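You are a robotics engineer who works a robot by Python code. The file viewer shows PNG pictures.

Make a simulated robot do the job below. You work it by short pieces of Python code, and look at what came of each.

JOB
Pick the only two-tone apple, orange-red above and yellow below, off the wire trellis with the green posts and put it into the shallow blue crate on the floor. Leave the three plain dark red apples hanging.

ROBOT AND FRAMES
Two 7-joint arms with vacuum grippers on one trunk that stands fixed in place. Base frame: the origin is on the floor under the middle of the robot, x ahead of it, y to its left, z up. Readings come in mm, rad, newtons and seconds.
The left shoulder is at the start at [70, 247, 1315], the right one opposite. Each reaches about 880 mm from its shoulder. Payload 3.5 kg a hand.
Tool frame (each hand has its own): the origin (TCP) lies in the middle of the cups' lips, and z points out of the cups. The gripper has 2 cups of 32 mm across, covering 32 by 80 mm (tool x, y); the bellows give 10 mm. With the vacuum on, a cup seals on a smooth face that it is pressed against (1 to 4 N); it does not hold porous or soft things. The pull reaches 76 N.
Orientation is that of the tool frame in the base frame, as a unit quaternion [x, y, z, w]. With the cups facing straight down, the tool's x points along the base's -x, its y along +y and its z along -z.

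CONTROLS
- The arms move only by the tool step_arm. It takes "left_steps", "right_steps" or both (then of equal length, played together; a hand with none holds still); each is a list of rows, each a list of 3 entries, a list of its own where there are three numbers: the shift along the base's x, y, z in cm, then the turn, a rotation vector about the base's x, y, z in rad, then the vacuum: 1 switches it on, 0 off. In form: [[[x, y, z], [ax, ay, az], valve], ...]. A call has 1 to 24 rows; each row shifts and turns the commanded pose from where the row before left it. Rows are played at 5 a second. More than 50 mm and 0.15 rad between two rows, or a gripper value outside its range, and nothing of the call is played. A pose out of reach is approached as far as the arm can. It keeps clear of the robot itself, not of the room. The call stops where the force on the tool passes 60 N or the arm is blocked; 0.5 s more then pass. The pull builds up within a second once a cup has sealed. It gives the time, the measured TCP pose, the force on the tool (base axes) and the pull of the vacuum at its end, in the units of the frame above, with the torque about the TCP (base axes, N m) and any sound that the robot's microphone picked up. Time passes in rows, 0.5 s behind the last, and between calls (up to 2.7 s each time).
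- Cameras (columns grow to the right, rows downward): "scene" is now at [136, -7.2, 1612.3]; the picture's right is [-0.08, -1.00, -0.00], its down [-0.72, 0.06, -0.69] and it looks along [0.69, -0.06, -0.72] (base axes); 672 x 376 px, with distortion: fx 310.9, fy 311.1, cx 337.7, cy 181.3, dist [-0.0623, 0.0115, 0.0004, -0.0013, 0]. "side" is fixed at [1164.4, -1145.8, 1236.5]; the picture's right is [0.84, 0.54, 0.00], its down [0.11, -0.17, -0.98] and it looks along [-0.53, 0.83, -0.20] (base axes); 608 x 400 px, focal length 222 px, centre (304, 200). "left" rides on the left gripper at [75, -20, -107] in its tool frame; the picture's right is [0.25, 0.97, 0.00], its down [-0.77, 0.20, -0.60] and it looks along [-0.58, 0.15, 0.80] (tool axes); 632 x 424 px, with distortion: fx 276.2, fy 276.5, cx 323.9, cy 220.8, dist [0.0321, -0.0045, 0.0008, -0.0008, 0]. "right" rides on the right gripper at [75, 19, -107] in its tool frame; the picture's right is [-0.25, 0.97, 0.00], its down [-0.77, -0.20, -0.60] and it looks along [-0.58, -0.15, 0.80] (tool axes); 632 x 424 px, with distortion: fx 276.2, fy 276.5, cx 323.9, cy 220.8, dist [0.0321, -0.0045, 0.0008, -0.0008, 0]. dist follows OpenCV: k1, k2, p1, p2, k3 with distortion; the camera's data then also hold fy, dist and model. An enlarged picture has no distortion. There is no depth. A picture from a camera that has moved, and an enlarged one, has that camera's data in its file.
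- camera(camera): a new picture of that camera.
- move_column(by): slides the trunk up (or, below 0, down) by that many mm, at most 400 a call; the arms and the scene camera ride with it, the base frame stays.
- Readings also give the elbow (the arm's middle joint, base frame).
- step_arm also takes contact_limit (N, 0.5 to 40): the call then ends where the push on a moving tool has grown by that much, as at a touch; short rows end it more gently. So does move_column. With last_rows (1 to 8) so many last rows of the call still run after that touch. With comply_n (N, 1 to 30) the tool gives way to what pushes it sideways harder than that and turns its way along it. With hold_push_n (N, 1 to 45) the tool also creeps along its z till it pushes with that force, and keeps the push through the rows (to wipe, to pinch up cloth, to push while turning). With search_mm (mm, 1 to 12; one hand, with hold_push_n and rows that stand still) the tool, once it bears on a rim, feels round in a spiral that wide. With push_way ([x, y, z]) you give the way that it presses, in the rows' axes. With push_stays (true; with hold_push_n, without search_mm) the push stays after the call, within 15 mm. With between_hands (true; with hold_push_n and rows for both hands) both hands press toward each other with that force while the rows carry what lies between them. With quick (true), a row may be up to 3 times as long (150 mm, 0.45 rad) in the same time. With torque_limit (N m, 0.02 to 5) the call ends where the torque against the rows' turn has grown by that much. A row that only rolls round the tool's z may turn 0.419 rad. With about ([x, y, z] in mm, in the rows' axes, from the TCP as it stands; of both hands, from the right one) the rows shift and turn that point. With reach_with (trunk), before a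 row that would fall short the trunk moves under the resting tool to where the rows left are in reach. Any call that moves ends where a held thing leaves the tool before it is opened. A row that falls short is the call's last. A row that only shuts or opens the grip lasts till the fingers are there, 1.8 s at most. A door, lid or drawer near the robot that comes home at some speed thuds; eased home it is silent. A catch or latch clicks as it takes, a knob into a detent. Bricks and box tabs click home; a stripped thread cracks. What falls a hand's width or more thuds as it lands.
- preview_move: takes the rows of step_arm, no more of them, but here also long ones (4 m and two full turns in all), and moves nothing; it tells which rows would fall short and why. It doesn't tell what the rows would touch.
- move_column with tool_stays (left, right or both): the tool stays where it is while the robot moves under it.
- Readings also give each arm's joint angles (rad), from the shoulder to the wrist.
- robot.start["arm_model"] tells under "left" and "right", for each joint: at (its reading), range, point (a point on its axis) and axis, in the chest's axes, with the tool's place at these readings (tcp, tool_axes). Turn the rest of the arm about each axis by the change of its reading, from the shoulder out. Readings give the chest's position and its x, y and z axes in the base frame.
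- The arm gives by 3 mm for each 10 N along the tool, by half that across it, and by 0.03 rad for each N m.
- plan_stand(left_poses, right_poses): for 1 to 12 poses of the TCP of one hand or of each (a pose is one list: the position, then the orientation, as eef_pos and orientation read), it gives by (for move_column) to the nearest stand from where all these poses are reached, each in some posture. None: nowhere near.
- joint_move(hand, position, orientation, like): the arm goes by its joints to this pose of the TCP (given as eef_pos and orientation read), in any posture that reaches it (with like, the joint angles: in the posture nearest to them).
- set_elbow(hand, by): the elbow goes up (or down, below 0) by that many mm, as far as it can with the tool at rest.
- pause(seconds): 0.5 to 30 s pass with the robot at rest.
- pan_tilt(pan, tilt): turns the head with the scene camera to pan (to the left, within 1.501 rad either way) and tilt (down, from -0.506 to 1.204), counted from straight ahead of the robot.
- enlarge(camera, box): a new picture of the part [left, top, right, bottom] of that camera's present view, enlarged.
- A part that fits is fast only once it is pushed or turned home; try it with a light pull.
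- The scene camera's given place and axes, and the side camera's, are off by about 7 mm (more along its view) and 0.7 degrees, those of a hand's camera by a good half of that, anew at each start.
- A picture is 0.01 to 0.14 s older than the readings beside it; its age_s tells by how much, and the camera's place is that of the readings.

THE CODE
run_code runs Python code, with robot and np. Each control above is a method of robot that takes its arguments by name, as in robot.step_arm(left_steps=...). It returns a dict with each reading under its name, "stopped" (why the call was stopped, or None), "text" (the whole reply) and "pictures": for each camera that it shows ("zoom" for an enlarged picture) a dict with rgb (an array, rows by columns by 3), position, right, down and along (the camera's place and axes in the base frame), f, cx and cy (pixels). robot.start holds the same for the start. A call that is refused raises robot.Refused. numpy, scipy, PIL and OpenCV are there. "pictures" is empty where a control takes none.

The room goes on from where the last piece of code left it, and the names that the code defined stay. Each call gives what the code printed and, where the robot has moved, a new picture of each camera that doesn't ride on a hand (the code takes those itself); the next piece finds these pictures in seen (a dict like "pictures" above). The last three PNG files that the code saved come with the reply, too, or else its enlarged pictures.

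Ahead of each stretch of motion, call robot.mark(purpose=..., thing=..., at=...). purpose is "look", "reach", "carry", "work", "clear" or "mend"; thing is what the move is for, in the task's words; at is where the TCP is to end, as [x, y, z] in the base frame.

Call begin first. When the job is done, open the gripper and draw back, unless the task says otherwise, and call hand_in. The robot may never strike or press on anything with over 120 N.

Request:
begin()

```text
The code runs in /workdir/runs/start0.
time_s: 0.0
left_eef_pos: [454.0, 68.3, 1533.1]
left_orientation: [0.0, 1.0, 0.0, -0.001]
left_force: [0.3, 0.5, -1.0]
left_wrist_torque: [-0.02, 0.0, 0.01]
left_pull: 0.0
left_joint angles: [2.908, -0.019, 0.408, 1.243, -0.621, -1.7, 1.019]
left_elbow: [178.2, 228.3, 1654.5]
right_eef_pos: [482.1, -379.0, 1532.5]
right_orientation: [0.0, 1.0, 0.001, -0.001]
right_force: [0.6, 0.3, 0.6]
right_wrist_torque: [-0.04, -0.04, 0.01]
right_pull: 0.1
right_joint angles: [2.916, 0.023, -0.284, 1.241, 0.37, -1.686, -0.651]
right_elbow: [179.3, -265.1, 1655.9]
trunk travel left (down, up): [-811.0, 29.0]
chest position: [-0.2, 0.1, 1314.6]
chest axes: [[1.0, 0.0002, -0.0001], [-0.0002, 1.0, 0.0001], [0.0001, -0.0001, 1.0]]
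head pan, tilt: [-0.082, 0.805]
at 0 s; pictures: scene, side
```

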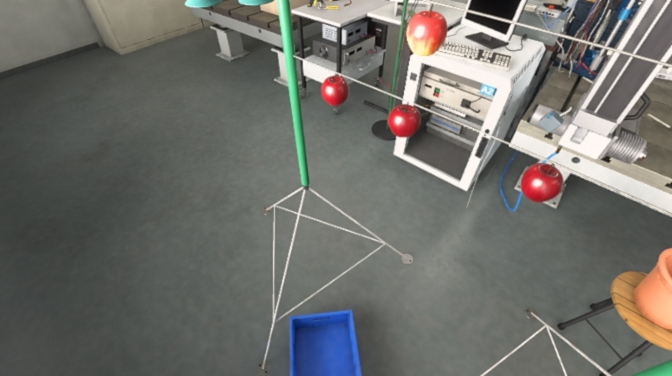

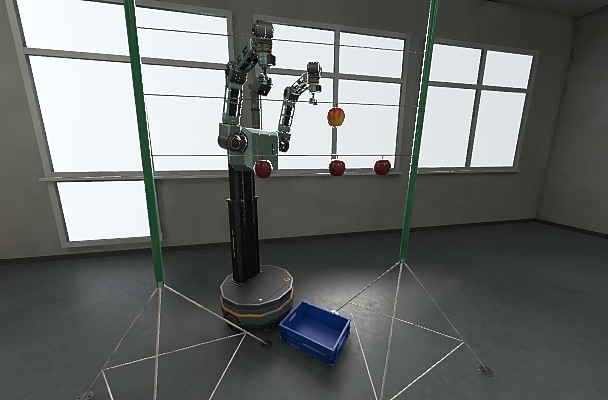

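```python
import cv2, json
from PIL import Image
s=robot.start
print(s.keys())
for k,v in s['pictures'].items():
    print(k,{a:b for a,b in v.items() if a!='rgb'})
print(s['arm_model'])
z1=robot.enlarge(camera='scene',box=[370,0,482,84])
z2=robot.enlarge(camera='side',box=[286,80,386,155])
z3=robot.enlarge(camera='side',box=[200,250,400,400])
print(z1['text']); print({a:b for a,b in z1['pictures']['zoom'].items() if a!='rgb'}, z1['pictures']['zoom']['rgb'].shape)
print(z2['text']); print({a:b for a,b in z2['pictures']['zoom'].items() if a!='rgb'}, z2['pictures']['zoom']['rgb'].shape)
```

```text
dict_keys(['stopped', 'text', 'time_s', 'left_eef_pos', 'left_orientation', 'left_force', 'left_wrist_torque', 'left_pull', 'left_joint angles', 'left_elbow', 'right_eef_pos', 'right_orientation', 'right_force', 'right_wrist_torque', 'right_pull', 'right_joint angles', 'right_elbow', 'trunk travel left (down, up)', 'chest position', 'chest axes', 'head pan, tilt', 'pictures', 'arm_model'])
scene {'position': array([ 136. ,   -7.2, 1612.3]), 'right': array([-8.250e-02, -9.966e-01, -1.000e-04]), 'down': array([-0.7177,  0.0594, -0.6938]), 'along': array([ 0.6914, -0.0572, -0.7202]), 'f': 310.9, 'cx': 337.7, 'cy': 181.3, 'fy': 311.1, 'dist': array([-0.0623,  0.0115,  0.0004, -0.0013,  0.    ]), 'model': 'radial', 'age_s': 0.104}
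right {'position': array([ 407.3, -358.8, 1641.5]), 'right': array([ 2.511e-01,  9.680e-01, -4.000e-04]), 'down': array([ 0.771 , -0.1997,  0.6048]), 'along': array([ 0.5854, -0.1522, -0.7964]), 'f': 276.2, 'cx': 323.9, 'cy': 220.8, 'fy': 276.5, 'dist': array([ 0.0321, -0.0045,  0.0008, -0.0008,  0.    ]), 'model': 'radial', 'age_s': 0.115}
left {'position': array([ 379.1,   46.7, 1640.2]), 'right': array([-0.2551,  0.967 ,  0.0013]), 'down': array([0.7705, 0.2024, 0.6044]), 'along': array([ 0.5841,  0.1552, -0.7967]), 'f': 276.2, 'cx': 323.9, 'cy': 220.8, 'fy': 276.5, 'dist': array([ 0.0321, -0.0045,  0.0008, -0.0008,  0.    ]), 'model': 'radial', 'age_s': 0.099}
side {'position': array([ 1164.4, -1145.8,  1236.5]), 'right': array([0.8418, 0.5397, 0.    ]), 'down': array([ 0.1065, -0.1662, -0.9803]), 'along': array([-0.5291,  0.8253, -0.1974]), 'f': 222.3, 'cx': 304.0, 'cy': 200.0, 'age_s': 0.111}
{'left': {'at': [2.90859, -0.01937, 0.40823, 1.2432, -0.62046, -1.69995, 1.0191], 'range': [[-1.15192, 2.96706], [-0.40143, 2.56563], [-2.56563, 2.56563], [0.03491, 2.51327], [-1.46608, 1.46608], [-2.00713, 2.00713], [-3.00197, 3.00197]], 'point': [[69.9, 174.3, 0.1], [69.9, 246.8, 0.1], [94.6, 244.7, 104.3], [180.0, 227.6, 340.8], [413.0, 133.1, 398.6], [453.4, 67.5, 408.6], [453.4, 67.5, 353.6]], 'axis': [[0.0, -1.0, 0.0001], [-0.973, 0.0, 0.2308], [-0.2308, 0.0194, -0.9728], [0.3904, 0.9176, -0.0743], [-0.0683, 0.1094, 0.9916], [-0.8514, -0.5244, -0.0008], [-0.0008, -0.0002, 1.0]], 'slides': [False, False, False, False, False, False, False], 'tcp': [453.5, 67.6, 218.6], 'tool_axes': [[-1.0, -0.0003, -0.0008], [-0.0003, 1.0, 0.0002], [0.0008, 0.0002, -1.0]]}, 'right': {'at': [2.91627, 0.02269, -0.28519, 1.24058, 0.36931, -1.68616, -0.65031], 'range': [[-1.15192, 2.96706], [-0.40143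, 2.56563], [-2.56563, 2.56563], [0.03491, 2.51327], [-1.46608, 1.46608], [-2.00713, 2.00713], [-3.00197, 3.00197]], 'point': [[69.9, -174.1, 0.1], [69.9, -246.6, 0.1], [93.8, -249.0, 104.5], [178.6, -263.5, 341.4], [420.5, -331.3, 399.8], [482.0, -378.0, 408.7], [482.0, -378.0, 353.7]], 'axis': [[0.0, -1.0, 0.0001], [0.9748, 0.0, -0.2232], [0.2232, -0.0227, 0.9745], [0.279, 0.9594, -0.0416], [0.0917, -0.0697, -0.9933], [-0.6053, -0.796, 0.0], [0.0002, -0.0001, -1.0]], 'slides': [False, False, False, False, False, False, False], 'tcp': [482.0, -378.0, 218.7], 'tool_axes': [[-1.0, -0.0002, -0.0002], [-0.0002, 1.0, -0.0001], [0.0002, -0.0001, -1.0]]}}
4.20 times; it has an f, cx and cy of its own
{'position': array([ 136. ,   -7.2, 1612.3]), 'right': array([-8.250e-02, -9.966e-01, -1.000e-04]), 'down': array([-0.7177,  0.0594, -0.6938]), 'along': array([ 0.6914, -0.0572, -0.7202]), 'f': 1307.0, 'cx': -47.4, 'cy': 789.3, 'age_s': 0.104} (378, 672, 3)
5.33 times; it has an f, cx and cy of its own
{'position': array([ 1164.4, -1145.8,  1236.5]), 'right': array([0.8418, 0.5397, 0.    ]), 'down': array([ 0.1065, -0.1662, -0.9803]), 'along': array([-0.5291,  0.8253, -0.1974]), 'f': 1185.7, 'cx': 133.3, 'cy': 640.0, 'age_s': 0.111} (400, 608, 3)
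at 0 s; pictures: 002_zoom.png, 003_zoom.png, 004_zoom.png
```

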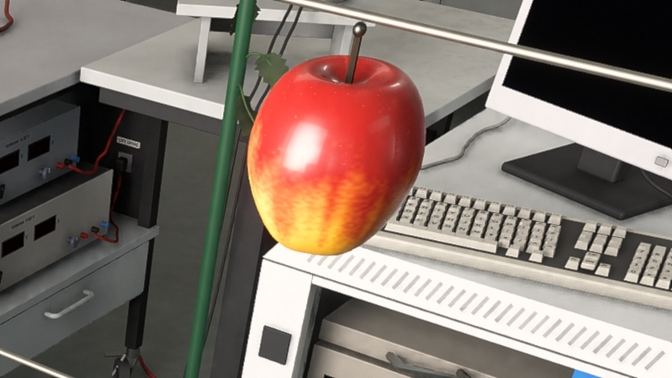

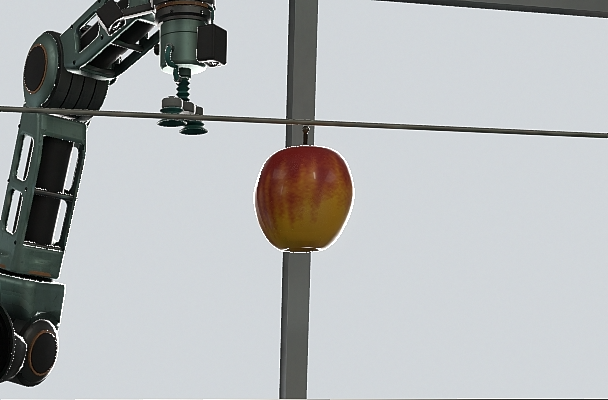

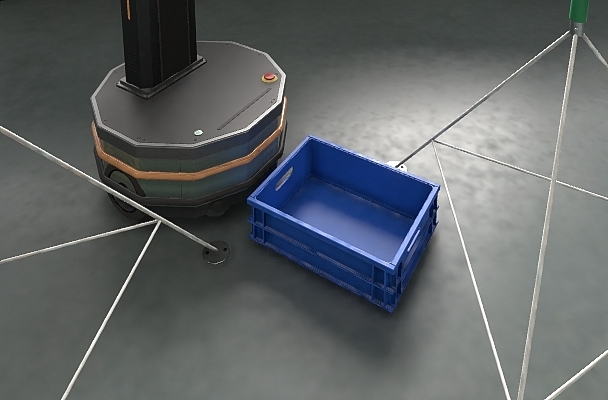

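```python
def ray(p,u,v):
    if 'dist' in p:
        K=np.array([[p['f'],0,p['cx']],[0,p.get('fy',p['f']),p['cy']],[0,0,1]])
        x,y=cv2.undistortPoints(np.array([[[u,v]]],float),K,np.array(p['dist'])).ravel()
    else:
        x,y=(u-p['cx'])/p['f'],(v-p['cy'])/p['f']
    d=np.array(p['along'])+x*np.array(p['right'])+y*np.array(p['down'])
    return np.array(p['position'],float),d/np.linalg.norm(d)
def tri(*rs):
    A=np.zeros((3,3));b=np.zeros(3)
    for o,d in rs:
        M=np.eye(3)-np.outer(d,d);A+=M;b+=M@o
    X=np.linalg.solve(A,b)
    return X,[np.linalg.norm(np.cross(X-o,d)) for o,d in rs]
def onz(r,z):
    o,d=r;return o+d*(z-o[2])/d[2]
def proj(p,X):
    d=np.array(X)-p['position'];x,y,z=d@p['right'],d@p['down'],d@p['along']
    x/=z;y/=z
    if 'dist' in p:
        k1,k2,p1,p2,k3=p['dist'];r2=x*x+y*y;k=1+k1*r2+k2*r2*r2
        x,y=x*k+2*p1*x*y+p2*(r2+2*x*x),y*k+p1*(r2+2*y*y)+2*p2*x*y
    return np.array([p['cx']+p['f']*x,p['cy']+p.get('fy',p['f'])*y])
np.set_printoptions(precision=3,suppress=True)
P=s['pictures'];A=z1['pictures']['zoom'];B=z2['pictures']['zoom'];C=z3['pictures']['zoom']
print('apple',tri(ray(A,337,152),ray(B,304,198)))
print('stem top',tri(ray(A,360,28),ray(B,306,129)))
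for a,b in [((334,91),(382,167)),((404,121),(337,168)),((541,183),(263,169))]:
    print(tri(ray(P['scene'],*a),ray(P['side'],*b)))
print('post',tri(ray(P['scene'],305,187),ray(P['side'],403,260)))
for k in ['left','right']:
    Image.fromarray(P[k]['rgb']).save(k+'.png')
z4=robot.enlarge(camera='scene',box=[250,280,420,376])
Image.fromarray(z4['pictures']['zoom']['rgb']).save('z4.png')
```

```text
apple (array([ 738.458, -231.222, 1391.234]), [np.float64(4.834220582285991), np.float64(4.834220582286202)])
stem top (array([ 739.306, -231.361, 1442.026]), [np.float64(5.511510314207072), np.float64(5.5115103142067605)])
(array([ 901.11 ,  -59.507, 1178.334]), [np.float64(4.59453779882638), np.float64(4.594537798826742)])
(array([ 743.288, -216.889, 1178.495]), [np.float64(2.3879714132596535), np.float64(2.3879714132597254)])
(array([ 512.065, -443.709, 1179.625]), [np.float64(2.296464934034359), np.float64(2.2964649340345207)])
post (array([1011.88 ,   57.1  ,  686.719]), [np.float64(6.5815082329440076), np.float64(6.5815082329439045)])
at 0 s; pictures: left.png, right.png, z4.png
```

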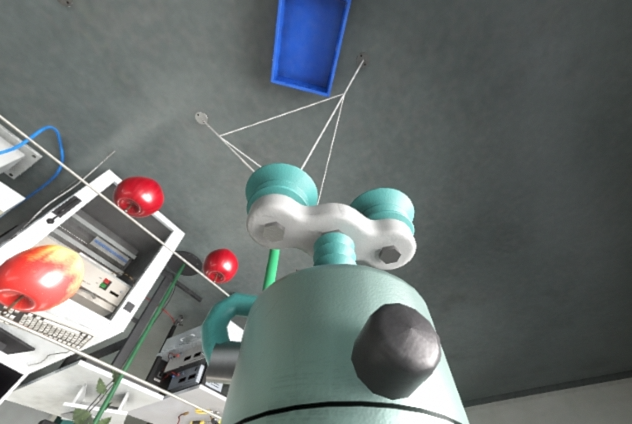

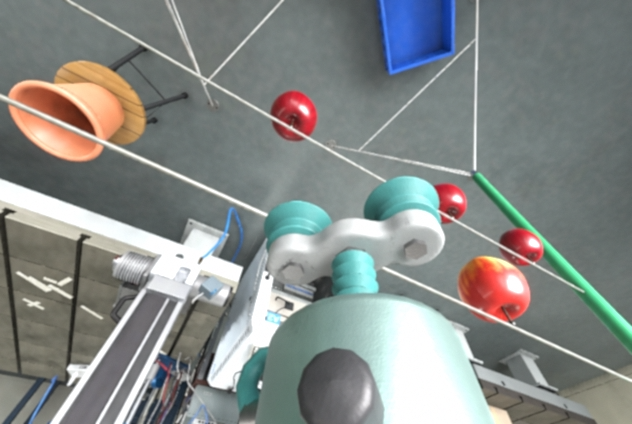

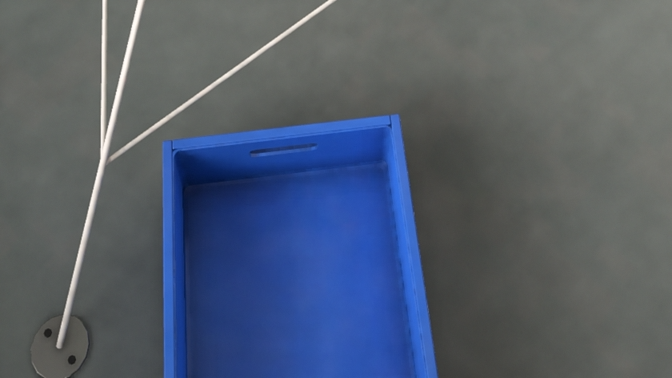

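```python
z5=robot.enlarge(camera='right',box=[430,235,560,345]);z6=robot.enlarge(camera='left',box=[0,225,140,335])
z7=robot.enlarge(camera='side',box=[220,10,340,120])
D=z4['pictures']['zoom']
print('crate far-left',tri(ray(D,164,141),ray(C,440,186)))
print('crate far-right',tri(ray(D,399,114),ray(C,393,268)))
```

```text
crate far-left (array([706.448, 175.819, 107.468]), [np.float64(1.1157962684652971), np.float64(1.115796268465208)])
crate far-right (array([ 712.837, -123.309,  113.14 ]), [np.float64(0.5809638693052585), np.float64(0.5809638693050357)])
at 0 s; pictures: 006_zoom.png, 007_zoom.png, 008_zoom.png
```

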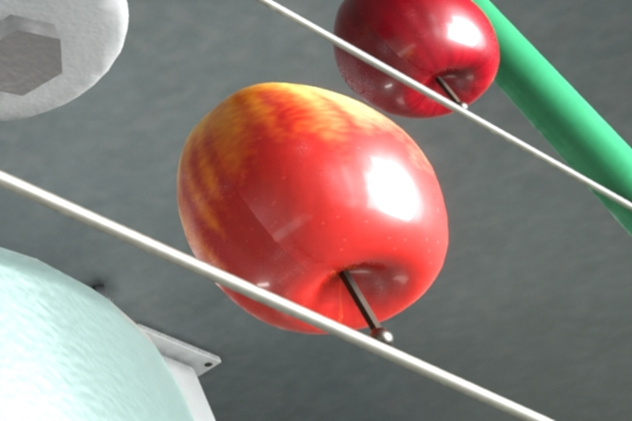

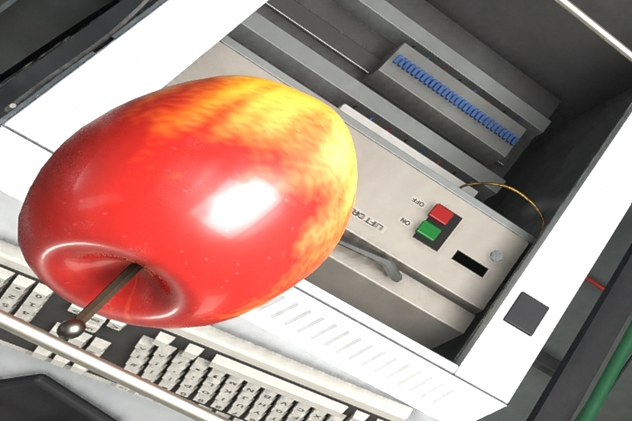

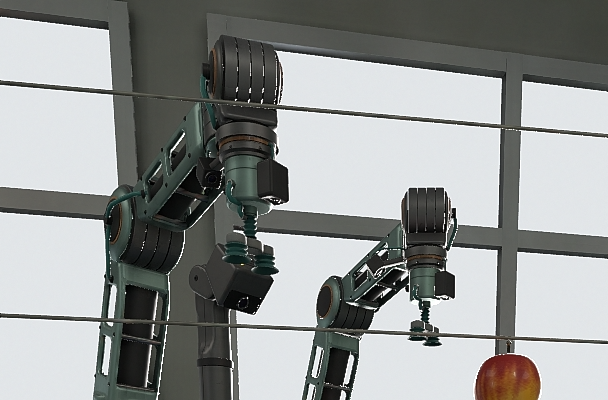

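```python
E=z5['pictures']['zoom'];F=z6['pictures']['zoom'];G=z7['pictures']['zoom']
print('stem',tri(ray(A,360,28),ray(B,306,129),ray(E,383,336),ray(F,71,328)))
print('stem hands',tri(ray(E,383,336),ray(F,71,328)))
print('stem hands+scene',tri(ray(A,360,28),ray(E,383,336),ray(F,71,328)))
print('apple',tri(ray(A,337,152),ray(B,304,198),ray(E,313,208),ray(F,190,202)))
print('apple hands',tri(ray(E,313,208),ray(F,190,202)))
X=np.array([738,-231,1391.])
print('w', 176/A['f']*((X-A['position'])@A['along']), 98/B['f']*((X-B['position'])@B['along']),106/B['f']*((X-B['position'])@B['along']))
for uv in [(440,186),(393,268),(247,200),(308,135)]:
    print(onz(ray(C,*uv),111))
print('bottom',onz(ray(C,391,313),0),onz(ray(C,251,238),0))
for uv in [(217,254),(395,167)]: print('foot',onz(ray(C,*uv),0))
for uv in [(265,368),(407,259),(268,212),(530,314)]: print('foot',onz(ray(P['scene'],*uv),0))
print('knot',tri(ray(D,104,161),ray(C,433,139)))
print('cups', proj(G,[482,-379,1532.5]),proj(G,[454,68,1533]))
```

```text
stem (array([ 735.785, -225.736, 1447.764]), [np.float64(10.42850743734036), np.float64(2.117639408570325), np.float64(10.249062917214447), np.float64(2.1026973237262743)])
stem hands (array([ 732.776, -223.773, 1454.072]), [np.float64(5.458568447029756), np.float64(5.458568447030106)])
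stem hands+scene (array([ 733.676, -225.559, 1448.073]), [np.float64(10.001625194213249), np.float64(10.688798708252163), np.float64(0.8846279025696849)])
apple (array([ 735.006, -225.522, 1398.631]), [np.float64(11.099014748937101), np.float64(2.834251027070707), np.float64(12.403539805556404), np.float64(4.0749189512150705)])
apple hands (array([ 729.064, -223.231, 1409.277]), [np.float64(5.650904110580979), np.float64(5.650904110581006)])
w 79.23426007651109 78.52681895926457 84.93717152736781
[708.557 172.766 111.   ]
[ 712.361 -120.88   111.   ]
[ 314.367 -138.105  111.   ]
[303.419 160.348 111.   ]
bottom [ 714.219 -128.458    0.   ] [ 321.917 -135.146    0.   ]
foot [ 281.512 -219.363    0.   ]
foot [520.992 304.886   0.   ]
foot [515.711 298.581   0.   ]
foot [1023.14  -486.858    0.   ]
foot [1441.891  345.801    0.   ]
foot [  640.762 -1060.08      0.   ]
knot (array([658.792, 236.29 , 189.938]), [np.float64(2.0419622289182295), np.float64(2.0419622289181216)])
cups [252.513 267.211] [426.277 342.773]
at 0 s; pictures: none, as the robot has not moved
```

```python
from scipy.spatial.transform import Rotation as R
def toolR(yaw,pitch):
    # pitch: up from the horizontal; camera side (tool x) down
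    z=np.array([np.cos(yaw)*np.cos(pitch),np.sin(yaw)*np.cos(pitch),np.sin(pitch)])
    y=np.array([-np.sin(yaw),np.cos(yaw),0]);x=np.cross(y,z)
    return R.from_matrix(np.c_[x,y,z])
def ease(n,ramp=3,end=None):
    end=ramp if end is None else end
    w=np.array([min(1,(i+1)/(ramp+1),(n-i)/(end+1)) for i in range(n)]);return w/w.sum()
def rows(p0,R0,p1,R1,n,valve,ramp=3,end=None):
    dp=(np.array(p1)-np.array(p0))/10;dr=(R1*R0.inv()).as_rotvec()
    return [[list(map(float,dp*w)),list(map(float,dr*w)),valve] for w in ease(n,ramp,end)]
def pose(r): return np.array(r['right_eef_pos'],float),R.from_quat(r['right_orientation'])
AP=np.array([735,-226,1398.])
Rg=toolR(np.radians(-20),0);a=Rg.apply([0,0,1]);ty=Rg.apply([0,1,0])
pre=AP-(37+70)*a+24*ty
p0,R0=pose(s)
rw=rows(p0,R0,pre,Rg,15,0)
print(pre,Rg.as_quat(),rw[7])
print(robot.preview_move(right_steps=rw+[[list(a*10),[0,0,0],0]])['text'])
Rd=toolR(0,-np.pi/2)
for p in [[500,0,85],[470,-10,85],[510,30,85]]:
    print(robot.plan_stand(right_poses=[p+list(Rd.as_quat())])['text'])
# wires
n=np.array([0.70,-0.715,0]);
def onplane(r,X0,n):
    o,d=r;return o+d*((X0-o)@n)/(d@n)
for uv in [(137,28),(424,53),(145,95),(418,106),(151,155),(412,155),(159,283),(403,260)]:
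    print(uv,onplane(ray(P['side'],*uv),np.array([738,-226,0]),n))
```

```text
[ 642.661 -166.851 1398.   ] [ 0.123  0.696 -0.123  0.696] [[1.3380114417976992, 1.7679064852892363, -1.1208333333333331], [-0.022984902271020846, -0.12959665154609187, -0.02293923711162646], 0]
every row is in reach
by: -800.0
by: -800.0
by: -800.0
(137, 28) [ 222.629 -730.559 1661.307]
(424, 53) [1022.612   52.641 1677.014]
(145, 95) [ 220.852 -732.299 1448.632]
(418, 106) [1019.195   49.295 1457.835]
(151, 155) [ 216.271 -736.783 1237.374]
(412, 155) [1014.009   44.219 1237.605]
(159, 283) [ 191.867 -760.676  708.833]
(403, 260) [1017.693   47.825  696.292]
at 0 s; pictures: scene, side
```

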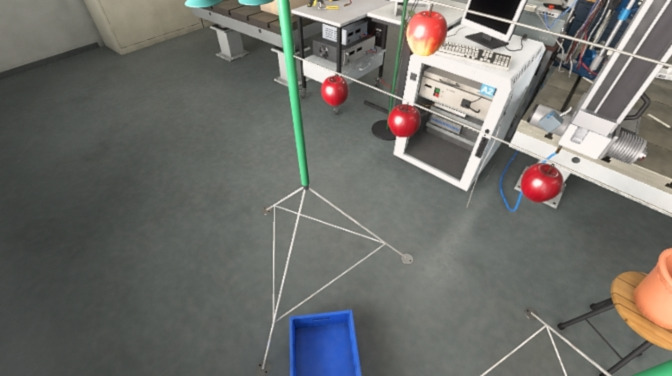

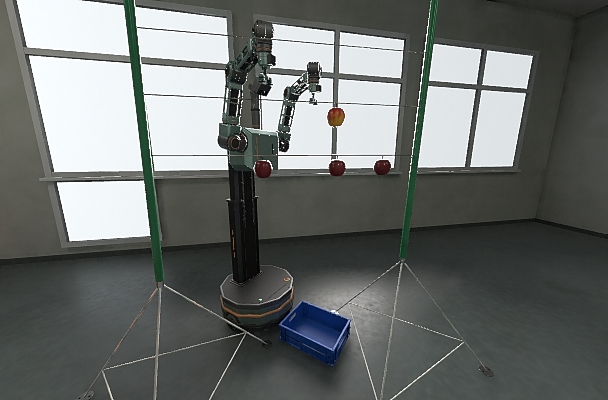

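```python
robot.mark(purpose='reach',thing='two-tone apple',at=list(map(float,AP-37*a+24*ty)))
r=robot.step_arm(right_steps=rw)
print(r['text'])
h1=robot.camera(camera='right')['pictures']['right'];Image.fromarray(h1['rgb']).save('h1.png')
h1z=robot.enlarge(camera='right',box=[200,60,470,260])['pictures']['zoom'];Image.fromarray(h1z['rgb']).save('h1z.png')
s1z=robot.enlarge(camera='side',box=[270,80,375,150])['pictures']['zoom'];Image.fromarray(s1z['rgb']).save('s1z.png')
```

```text
time_s: 3.6
left_eef_pos: [454.0, 68.2, 1533.0]
left_orientation: [0.0, 1.0, 0.0, -0.001]
left_force: [-0.4, 0.3, 0.4]
left_wrist_torque: [0.02, -0.01, 0.01]
left_pull: 0.0
left_joint angles: [2.908, -0.019, 0.408, 1.243, -0.621, -1.7, 1.019]
left_elbow: [178.2, 228.3, 1654.5]
right_eef_pos: [643.4, -166.6, 1399.1]
right_orientation: [0.124, 0.695, -0.125, 0.697]
right_force: [0.0, 0.4, -0.1]
right_wrist_torque: [0.03, 0.01, -0.04]
right_pull: 0.1
right_joint angles: [2.587, -0.112, 0.614, 1.911, 1.271, 0.607, 0.693]
right_elbow: [277.1, -190.0, 1602.0]
right joints allow a turn about the tool's z of: [2.269, -1.571]
trunk travel left (down, up): [-811.0, 29.0]
chest position: [-0.3, 0.1, 1314.7]
chest axes: [[1.0, 0.0, -0.0001], [0.0, 1.0, 0.0001], [0.0001, -0.0001, 1.0]]
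head pan, tilt: [-0.082, 0.805]
at 4 s; pictures: scene, side, h1.png, h1z.png, s1z.png
```

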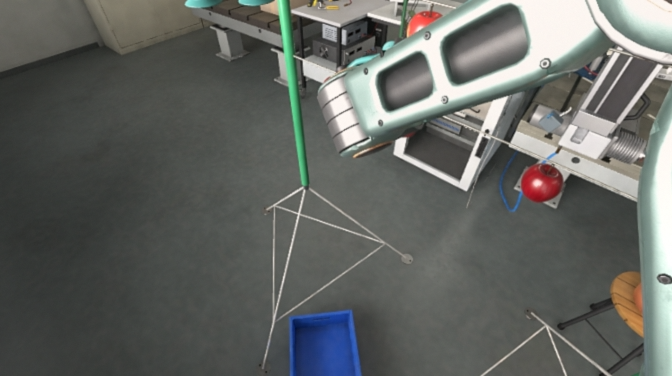

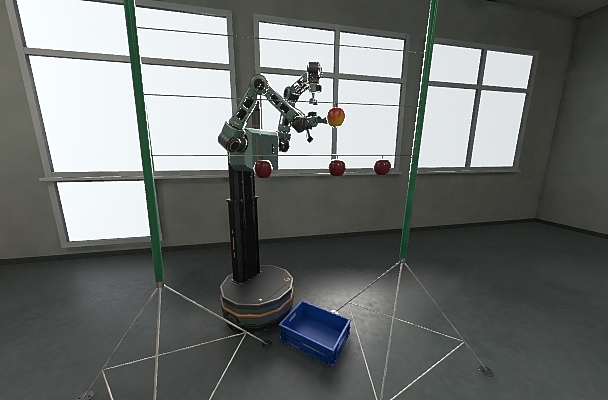

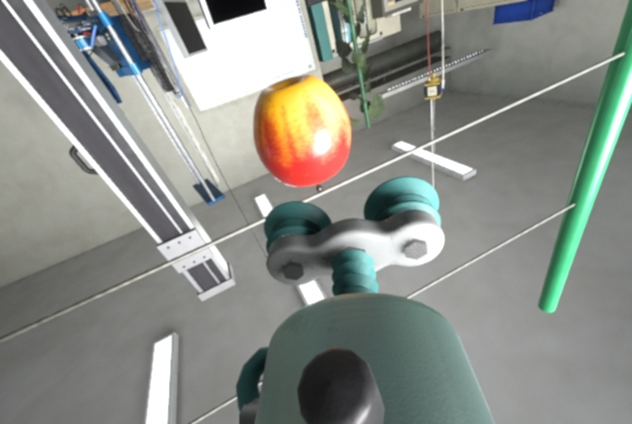

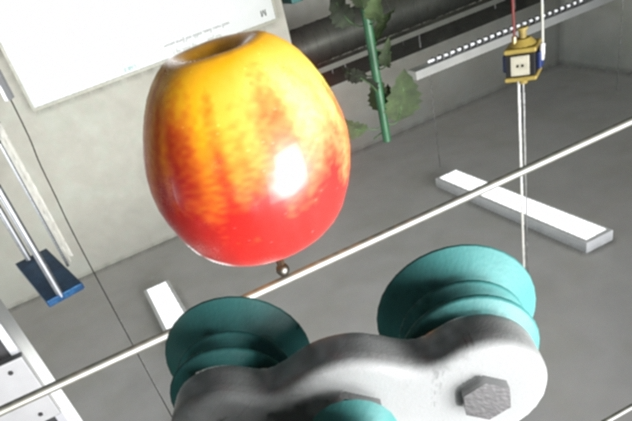

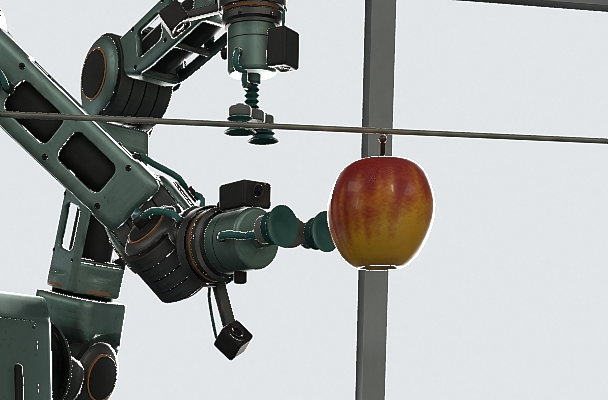

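```python
p1,R1=pose(r)
def draw(p,pts,name,sc=2):
    im=cv2.resize(p['rgb'],None,fx=sc,fy=sc,interpolation=cv2.INTER_CUBIC)
    for X in pts:
        u=(proj(p,X))*sc;cv2.circle(im,(int(round(u[0])),int(round(u[1]))),1,(255,0,255),-1)
    Image.fromarray(im).save(name)
def lips(p,Rr):
    return [p+Rr.apply([16*np.cos(t),sy*24+16*np.sin(t),0]) for sy in (-1,1) for t in np.linspace(0,6.28,40)]
draw(h1z,lips(p1,R1)+[AP],'a.png');draw(s1z,lips(p1,R1)+lips(np.array(r['left_eef_pos']),R.from_quat(r['left_orientation']))+[AP],'b.png')
print('stem',tri(ray(h1z,283,269),ray(E,383,336)),tri(ray(h1z,283,269),ray(B,306,129)),tri(ray(h1z,283,269),ray(F,71,328)))
print('apple',tri(ray(h1z,247,151),ray(E,313,208)),tri(ray(h1z,247,151),ray(B,304,198)))
```

```text
stem (array([ 745.435, -220.216, 1452.746]), [np.float64(0.8123045151693693), np.float64(0.8123045151693971)]) (array([ 736.148, -217.64 , 1448.837]), [np.float64(2.525177642227245), np.float64(2.5251776422269647)]) (array([ 734.504, -220.623, 1447.779]), [np.float64(5.261456504294914), np.float64(5.261456504294921)])
apple (array([ 747.241, -219.037, 1400.921]), [np.float64(3.233436217885722), np.float64(3.2334362178858522)]) (array([ 734.653, -216.042, 1396.47 ]), [np.float64(2.2841348259685925), np.float64(2.28413482596893)])
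at 4 s; pictures: a.png, b.png
```

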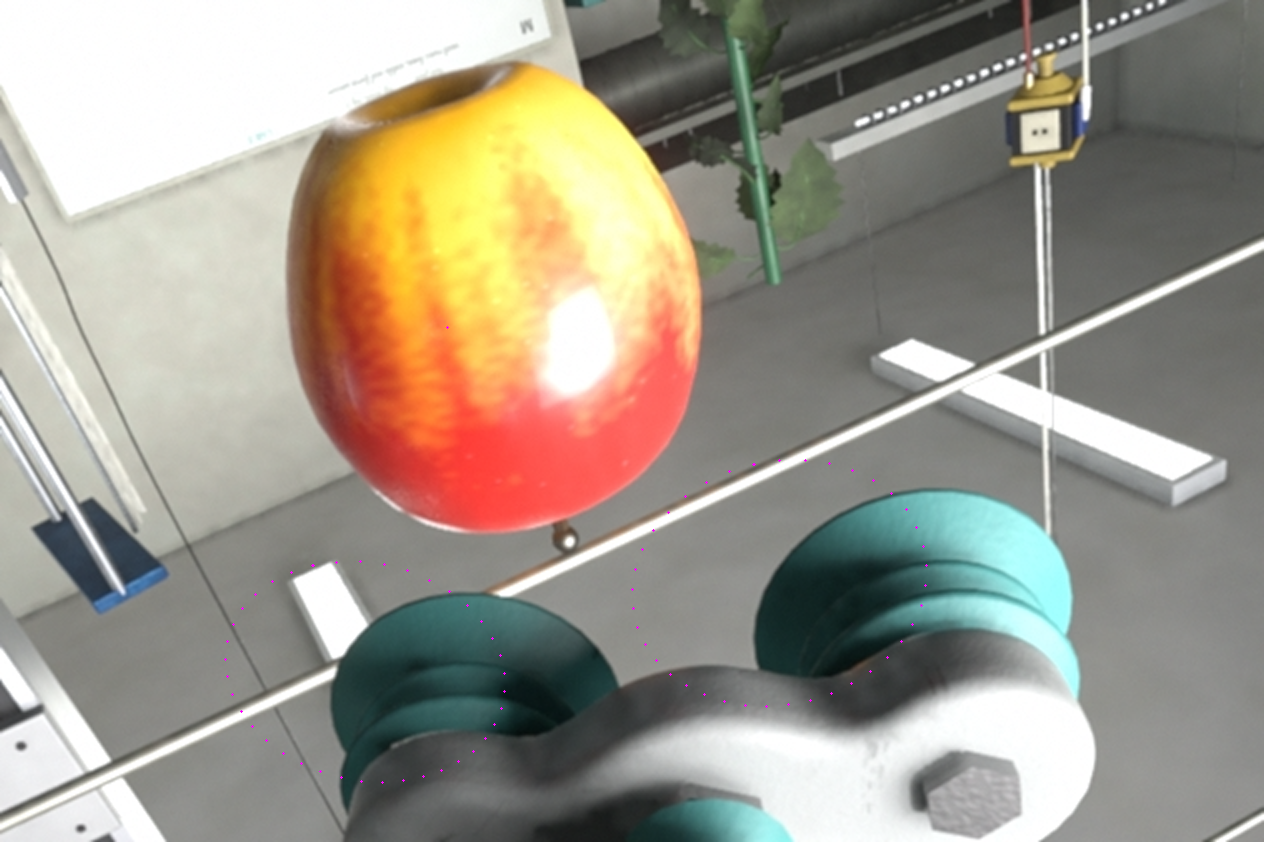

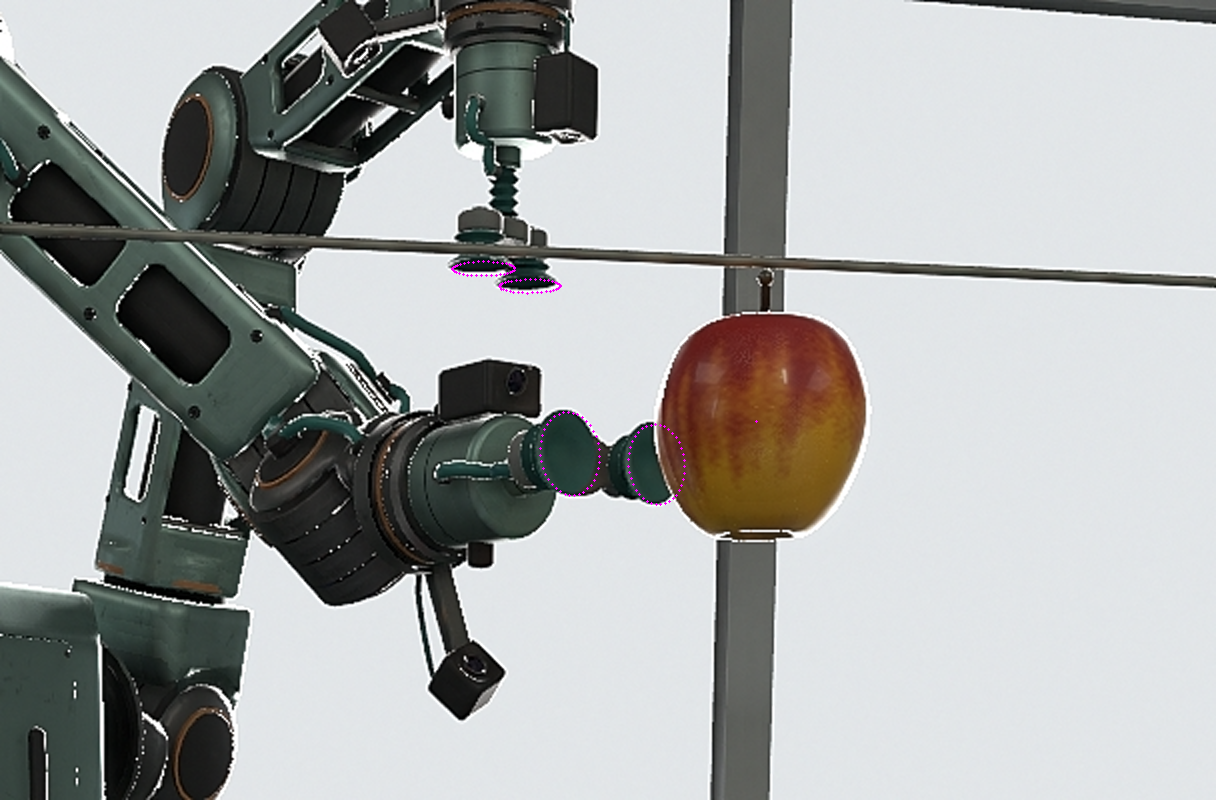

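```python
from scipy.optimize import least_squares
def adj(p,x):
    M=np.c_[p['right'],p['down'],p['along']];M2=M@R.from_rotvec(x[3:]).as_matrix()
    q=dict(p);q['position']=p['position']+M@x[:3];q['right'],q['down'],q['along']=M2.T;return q
cams=['scene','side','right','left']
obs={'stem':[('scene',A,360,28,1.5),('side',B,306,129,1.5),('right',E,383,336,3),('left',F,71,328,3),('right',h1z,283,269,1.5)],
'apple':[('scene',A,337,152,6),('side',B,304,198,3),('right',E,313,208,8),('left',F,195,202,12),('right',h1z,247,152,4)],
'cFL':[('scene',D,164,141,2),('side',C,440,186,2),('right',P['right'],455,55,1.5),('left',P['left'],331,96,1.5)],
'cFR':[('scene',D,399,114,2),('side',C,393,268,2),('right',P['right'],389,74,1.5),('left',P['left'],271,83,1.5)],
'knot':[('scene',D,104,161,2),('side',C,433,139,2),('right',P['right'],476,39,1.5),('left',P['left'],344,94,1.5)],
'post':[('scene',P['scene'],305,187,1.5),('side',P['side'],403,260,1.5),('right',P['right'],475,173,1.5)],
'r1':[('scene',P['scene'],334,91,1.5),('side',P['side'],382,167,1),('right',P['right'],521,246,1.5),('left',P['left'],221,266,1.5)],
'r2':[('scene',P['scene'],404,121,1.5),('side',P['side'],337,168,1),('left',P['left'],139,197,1.5)],
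'r3':[('scene',P['scene'],541,183,1.5),('side',P['side'],263,169,1),('right',P['right'],294,116,1.5)]}
names=list(obs)
X0=np.array([tri(*[ray(o[1],o[2],o[3]) for o in obs[k]])[0] for k in names])
lipobs={-1:[(331,700),(345,652),(400,607),(475,592),(550,609),(600,651),(616,682)],1:[(755,635),(775,572),(840,513),(935,489),(1020,510),(1062,555),(1072,600)]}
def res(v):
    c={k:v[6*i:6*i+6] for i,k in enumerate(cams)};X=v[24:].reshape(-1,3);o=[]
    for k in cams:
        f=1 if k in('scene','side') else .7
        o+=list(c[k][:3]/(6*f))+list(c[k][3:]/(.01*f))
    for k,x in zip(names,X):
        for cn,p,u,w,sg in obs[k]: o+=list((proj(adj(p,c[cn]),x)-[u,w])/sg)
    q=adj(h1z,c['right'])
    for sy,l in lipobs.items():
        for u,w in l:
            t=R1.inv().apply(onplane(ray(q,u/2,w/2),p1,R1.apply([0,0,1]))-p1)
            o.append((np.hypot(t[0],t[1]-24*sy)-16)/.4)
    q=adj(s1z,c['side'])
    o+=list((proj(q,p1+R1.apply([0,-24,0]))-[283,226])/1.5)
    return np.array(o)
sol=least_squares(res,np.r_[np.zeros(24),X0.ravel()],x_scale=np.r_[[1,1,1,.002,.002,.002]*4,np.ones(X0.size)])
cal={k:sol.x[6*i:6*i+6] for i,k in enumerate(cams)};XX=dict(zip(names,sol.x[24:].reshape(-1,3)))
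print(sol.cost,cal,XX,sol.fun,sep='\n')
print('apple in tool',R1.inv().apply(XX['apple']-p1),R1.inv().apply(XX['stem']-p1))
draw(adj(h1z,cal['right']),lips(p1,R1)+[XX['apple']],'a.png')
```

```text
12.631455988427833
{'scene': array([-1.202, -1.991, -2.6  ,  0.009,  0.005, -0.001]), 'side': array([ 0.717,  0.   ,  1.619, -0.001,  0.002, -0.002]), 'right': array([-12.548,  -3.286,   4.984,   0.003,  -0.005,  -0.001]), 'left': array([ 0.64 ,  1.076, -1.62 , -0.001, -0.001, -0.001])}
{'stem': array([ 742.214, -233.078, 1445.52 ]), 'apple': array([ 742.991, -233.327, 1394.615]), 'cFL': array([717.064, 167.283, 119.254]), 'cFR': array([ 723.445, -131.78 ,  126.205]), 'knot': array([668.685, 226.842, 199.835]), 'post': array([1017.326,   49.371,  692.87 ]), 'r1': array([ 906.636,  -64.376, 1182.985]), 'r2': array([ 751.87 , -224.365, 1181.409]), 'r3': array([ 522.115, -453.208, 1179.71 ])}
[-0.2   -0.332 -0.433  0.916  0.492 -0.148  0.12   0.     0.27  -0.064
  0.176 -0.229 -2.988 -0.782  1.187  0.413 -0.727 -0.196  0.152  0.256
 -0.386 -0.115 -0.21  -0.081 -0.112 -0.066 -0.202  0.488  0.276  0.132
 -0.245  0.162 -0.147 -0.192 -0.416  0.012  0.152 -0.089 -1.121 -0.298
  0.672 -0.052  0.181  0.598 -0.26   0.032  0.228 -0.11  -0.593 -0.847
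 -0.846  0.651  0.183 -0.055  0.204  0.043  0.519  0.247  0.19  -0.704
  0.089 -0.083 -0.152  0.085  0.036 -0.091  0.35   0.096 -0.074 -0.181
 -0.478  0.38   0.145  0.212  0.223 -0.174  0.029 -0.086 -0.037  0.103
  0.284 -0.23   0.461  0.023  0.274 -0.251  0.275 -0.121  0.384  0.457
  0.211 -0.104  0.245  0.255  0.19  -0.185 -0.556 -0.127  0.55   0.272
  0.191  0.985  0.63   0.206 -0.451 -0.254  0.245  0.933  0.008 -0.401]
apple in tool [  4.864 -28.06  116.533] [-46.043 -28.142 115.872]
at 4 s; pictures: a.png
```

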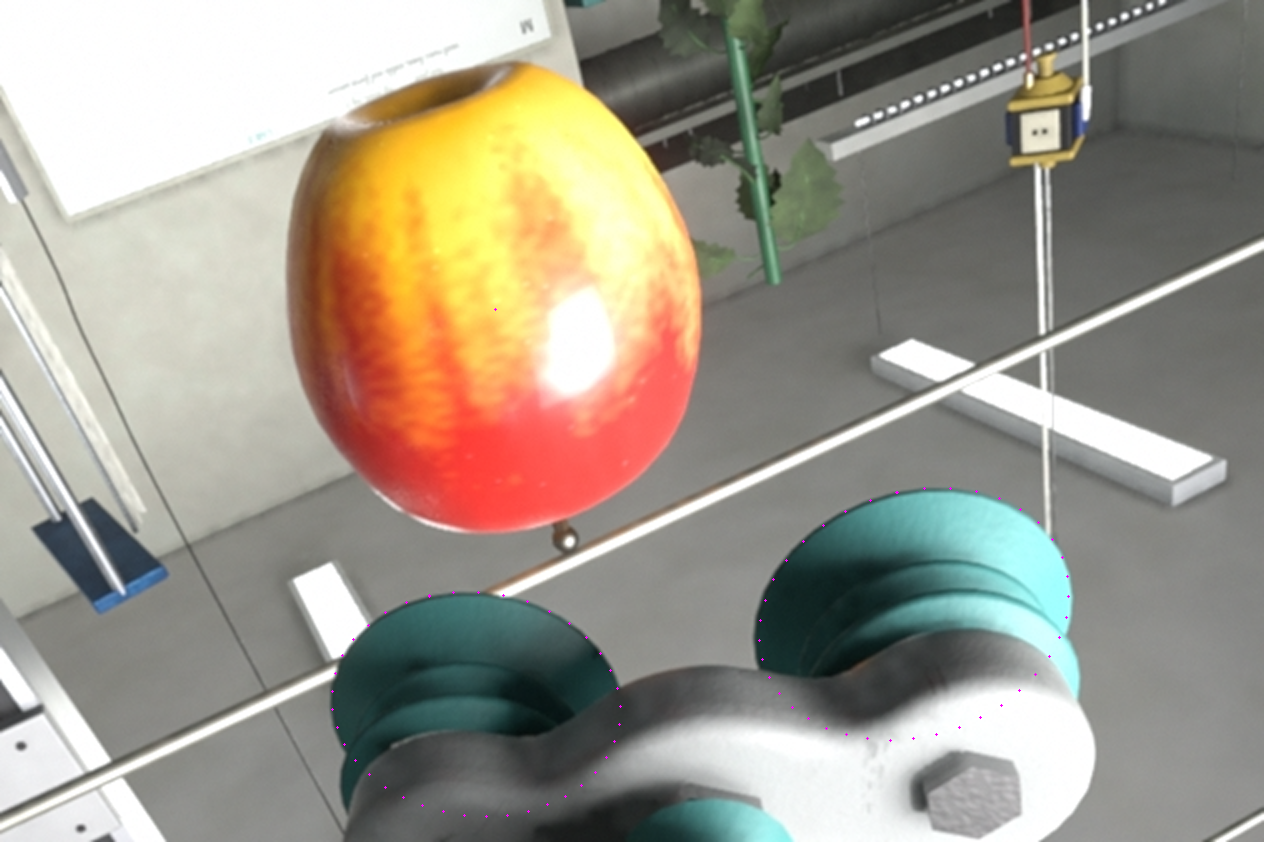

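```python
AP=np.array([742.8,-233.2,1398.5]);PIV=XX['stem']
goal=AP-31*a+24*ty
d=(goal-p1)/10;print(goal,d)
lat=d-(d@a)*a;ax=(d@a)*a
wa=np.array([8,14,16,14,11,8,6,4,3,2.]);wa/=wa.sum();wl=np.array([.2,.3,.3,.2,0,0,0,0,0,0])
rw=[[list(map(float,ax*x+lat*y)),[0,0,0],1 if i>=3 else 0] for i,(x,y) in enumerate(zip(wa,wl))]
robot.mark(purpose='reach',thing='two-tone apple',at=list(map(float,goal)))
r=robot.step_arm(right_steps=rw)
def show(r):
    print('\n'.join(l for l in r['text'].split('\n') if not l.startswith(('left_','chest axes','head'))),r['stopped'])
def look(box=[270,80,375,150]):
    global hz,sz
    hz=robot.enlarge(camera='right',box=[170,70,470,300])['pictures']['zoom'];Image.fromarray(hz['rgb']).save('hz.png')
    sz=robot.enlarge(camera='side',box=box)['pictures']['zoom'];Image.fromarray(sz['rgb']).save('sz.png')
show(r);look()
```

```text
[ 721.878 -200.045 1398.5  ] [ 7.848 -3.344 -0.06 ]
time_s: 6.2
right_eef_pos: [720.6, -199.8, 1398.4]
right_orientation: [0.129, 0.694, -0.132, 0.696]
right_force: [0.5, -1.0, -0.1]
right_wrist_torque: [0.0, 0.05, -0.82]
right_pull: 37.2
right_joint angles: [2.47, -0.049, 0.501, 1.651, 1.045, 0.639, 0.417]
right_elbow: [313.5, -213.7, 1574.1]
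right joints allow a turn about the tool's z of: [6.283, -1.222]
trunk travel left (down, up): [-811.0, 29.0]
chest position: [-0.5, 0.4, 1314.7] None
at 6 s; pictures: scene, side, hz.png, sz.png
```

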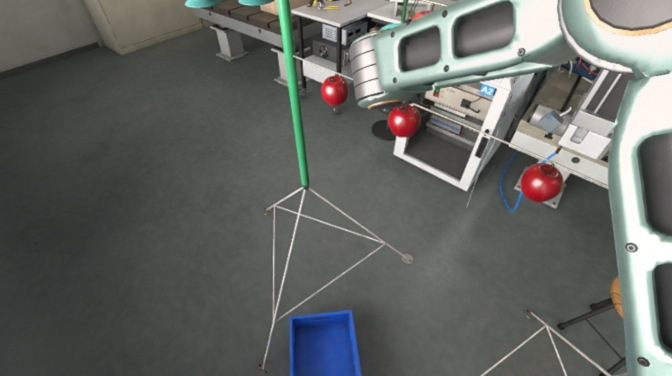

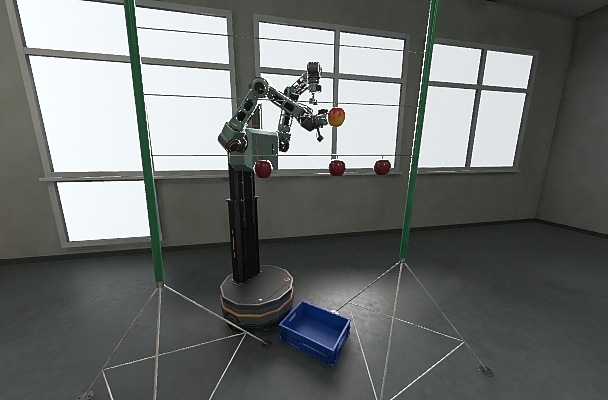

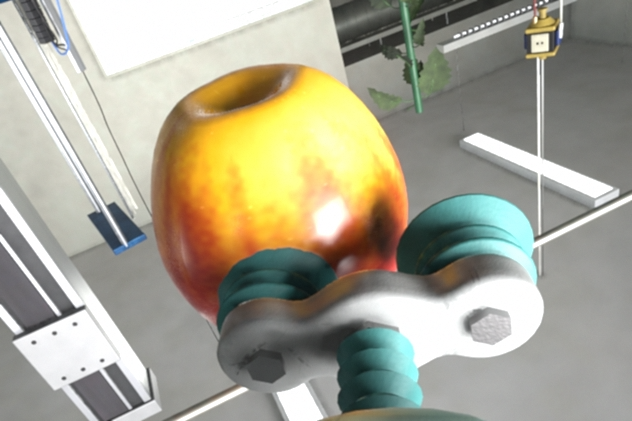

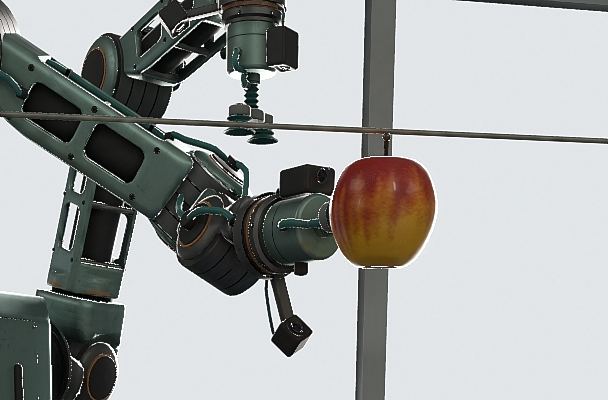

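```python
w=np.array([0.703,0.711,0]);n=np.array([0.711,-0.703,0]);zz=np.array([0,0,1.])
p2,R2=pose(r)
ab=PIV+4*a-p2
rw=[[list(map(float,(-1.4*n-0.7*zz)*x)),list(map(float,w*0.6*x)),1] for x in ease(8,2)]
end=p2+ab+(-14*n-7*zz)-R.from_rotvec(w*.6).apply(ab)
print(end, robot.preview_move(right_steps=rows(p2,R2,end,R.from_rotvec(w*.6)*R2,8,1))['text'])
robot.mark(purpose='work',thing='two-tone apple',at=list(map(float,end)))
r=robot.step_arm(right_steps=rw,about=list(map(float,ab)),contact_limit=12)
show(r);look()
```

```text
[ 696.994 -176.46  1423.567] every row is in reach
time_s: 8.5
right_eef_pos: [696.8, -176.4, 1423.5]
right_orientation: [0.236, 0.837, -0.001, 0.493]
right_force: [-0.1, 0.1, -1.4]
right_wrist_torque: [-0.38, 0.36, -0.64]
right_pull: 38.0
right_joint angles: [2.592, 0.124, 0.703, 1.517, 0.941, -0.01, 0.253]
right_elbow: [275.5, -271.3, 1605.5]
right joints allow a turn about the tool's z of: [2.967, -3.316]
trunk travel left (down, up): [-811.0, 29.0]
chest position: [-0.3, 0.6, 1314.7] None
at 8 s; pictures: scene, side, hz.png, sz.png
```

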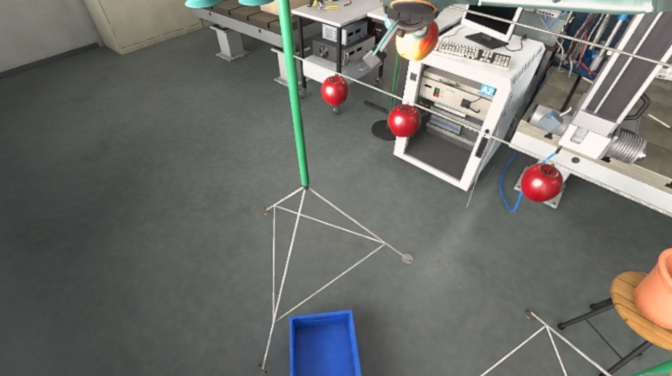

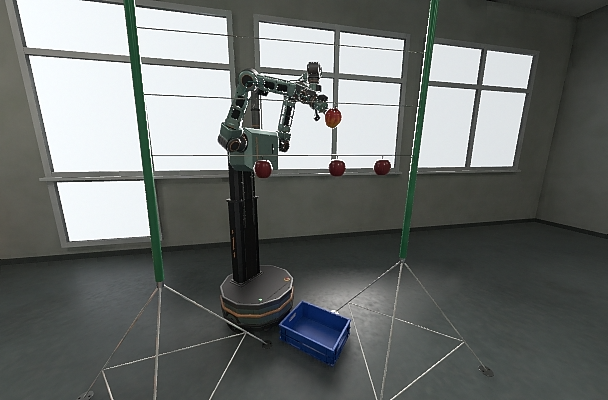

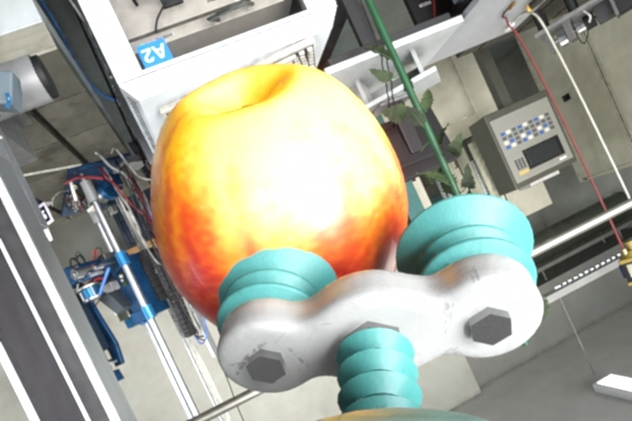

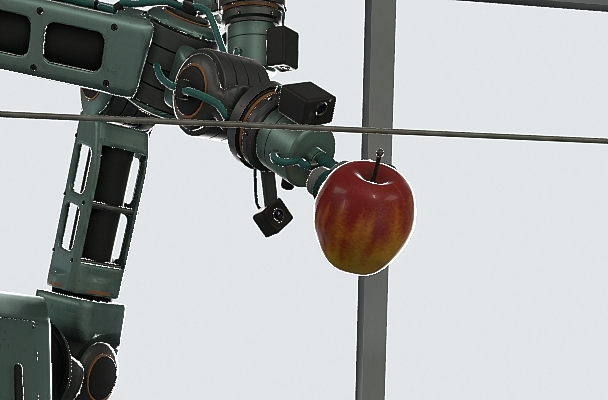

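```python
p3,R3=pose(r)
z3_=R3.apply([0,0,1]);axv=np.cross(z3_,-zz);dr=axv/np.linalg.norm(axv)*np.arccos(-z3_[2])
Rf=R.from_rotvec(dr)*R3
tgt=np.array([515,5,925.])+24*Rf.apply([0,1,0])
N=20
tt=np.r_[0,np.cumsum(ease(N,4))]
c1=p3+np.array([-140,140,-90])
path=np.array([(1-t)**2*p3+2*t*(1-t)*c1+t*t*tgt for t in np.linspace(0,1,200)])
L=np.r_[0,np.cumsum(np.linalg.norm(np.diff(path,axis=0),axis=1))]
pts=np.array([np.interp(tt*L[-1],L,path[:,k]) for k in range(3)]).T
rw=[[list(map(float,d/10)),list(map(float,dr*x)),1] for d,x in zip(np.diff(pts,axis=0),np.diff(tt))]
print(tgt,Rf.as_quat(),max(np.linalg.norm(x[0]) for x in rw))
pv=robot.preview_move(right_steps=rw+[[[0,0,-5],[0,0,0],1]])['text'];print(pv)
if pv.startswith('every row'):
    robot.mark(purpose='carry',thing='two-tone apple',at=[float(tgt[0]),float(tgt[1]),82.])
    r=robot.step_arm(right_steps=rw)
    show(r);look([200,90,410,260])
```

```text
[527.537  25.465 925.   ] [ 0.271  0.962 -0.     0.   ] 3.661801130883689
every row is in reach
time_s: 12.9
right_eef_pos: [527.9, 26.7, 925.4]
right_orientation: [0.268, 0.963, -0.001, 0.004]
right_force: [-0.4, 0.4, -0.2]
right_wrist_torque: [-0.71, 0.38, 0.04]
right_pull: 37.7
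right_joint angles: [1.731, -0.195, 0.771, 1.321, 0.789, -0.332, 0.562]
right_elbow: [415.4, -157.7, 1347.6]
right joints allow a turn about the tool's z of: [2.793, -1.92]
trunk travel left (down, up): [-811.0, 29.0]
chest position: [0.2, 0.8, 1316.1] None
at 13 s; pictures: scene, side, hz.png, sz.png
```

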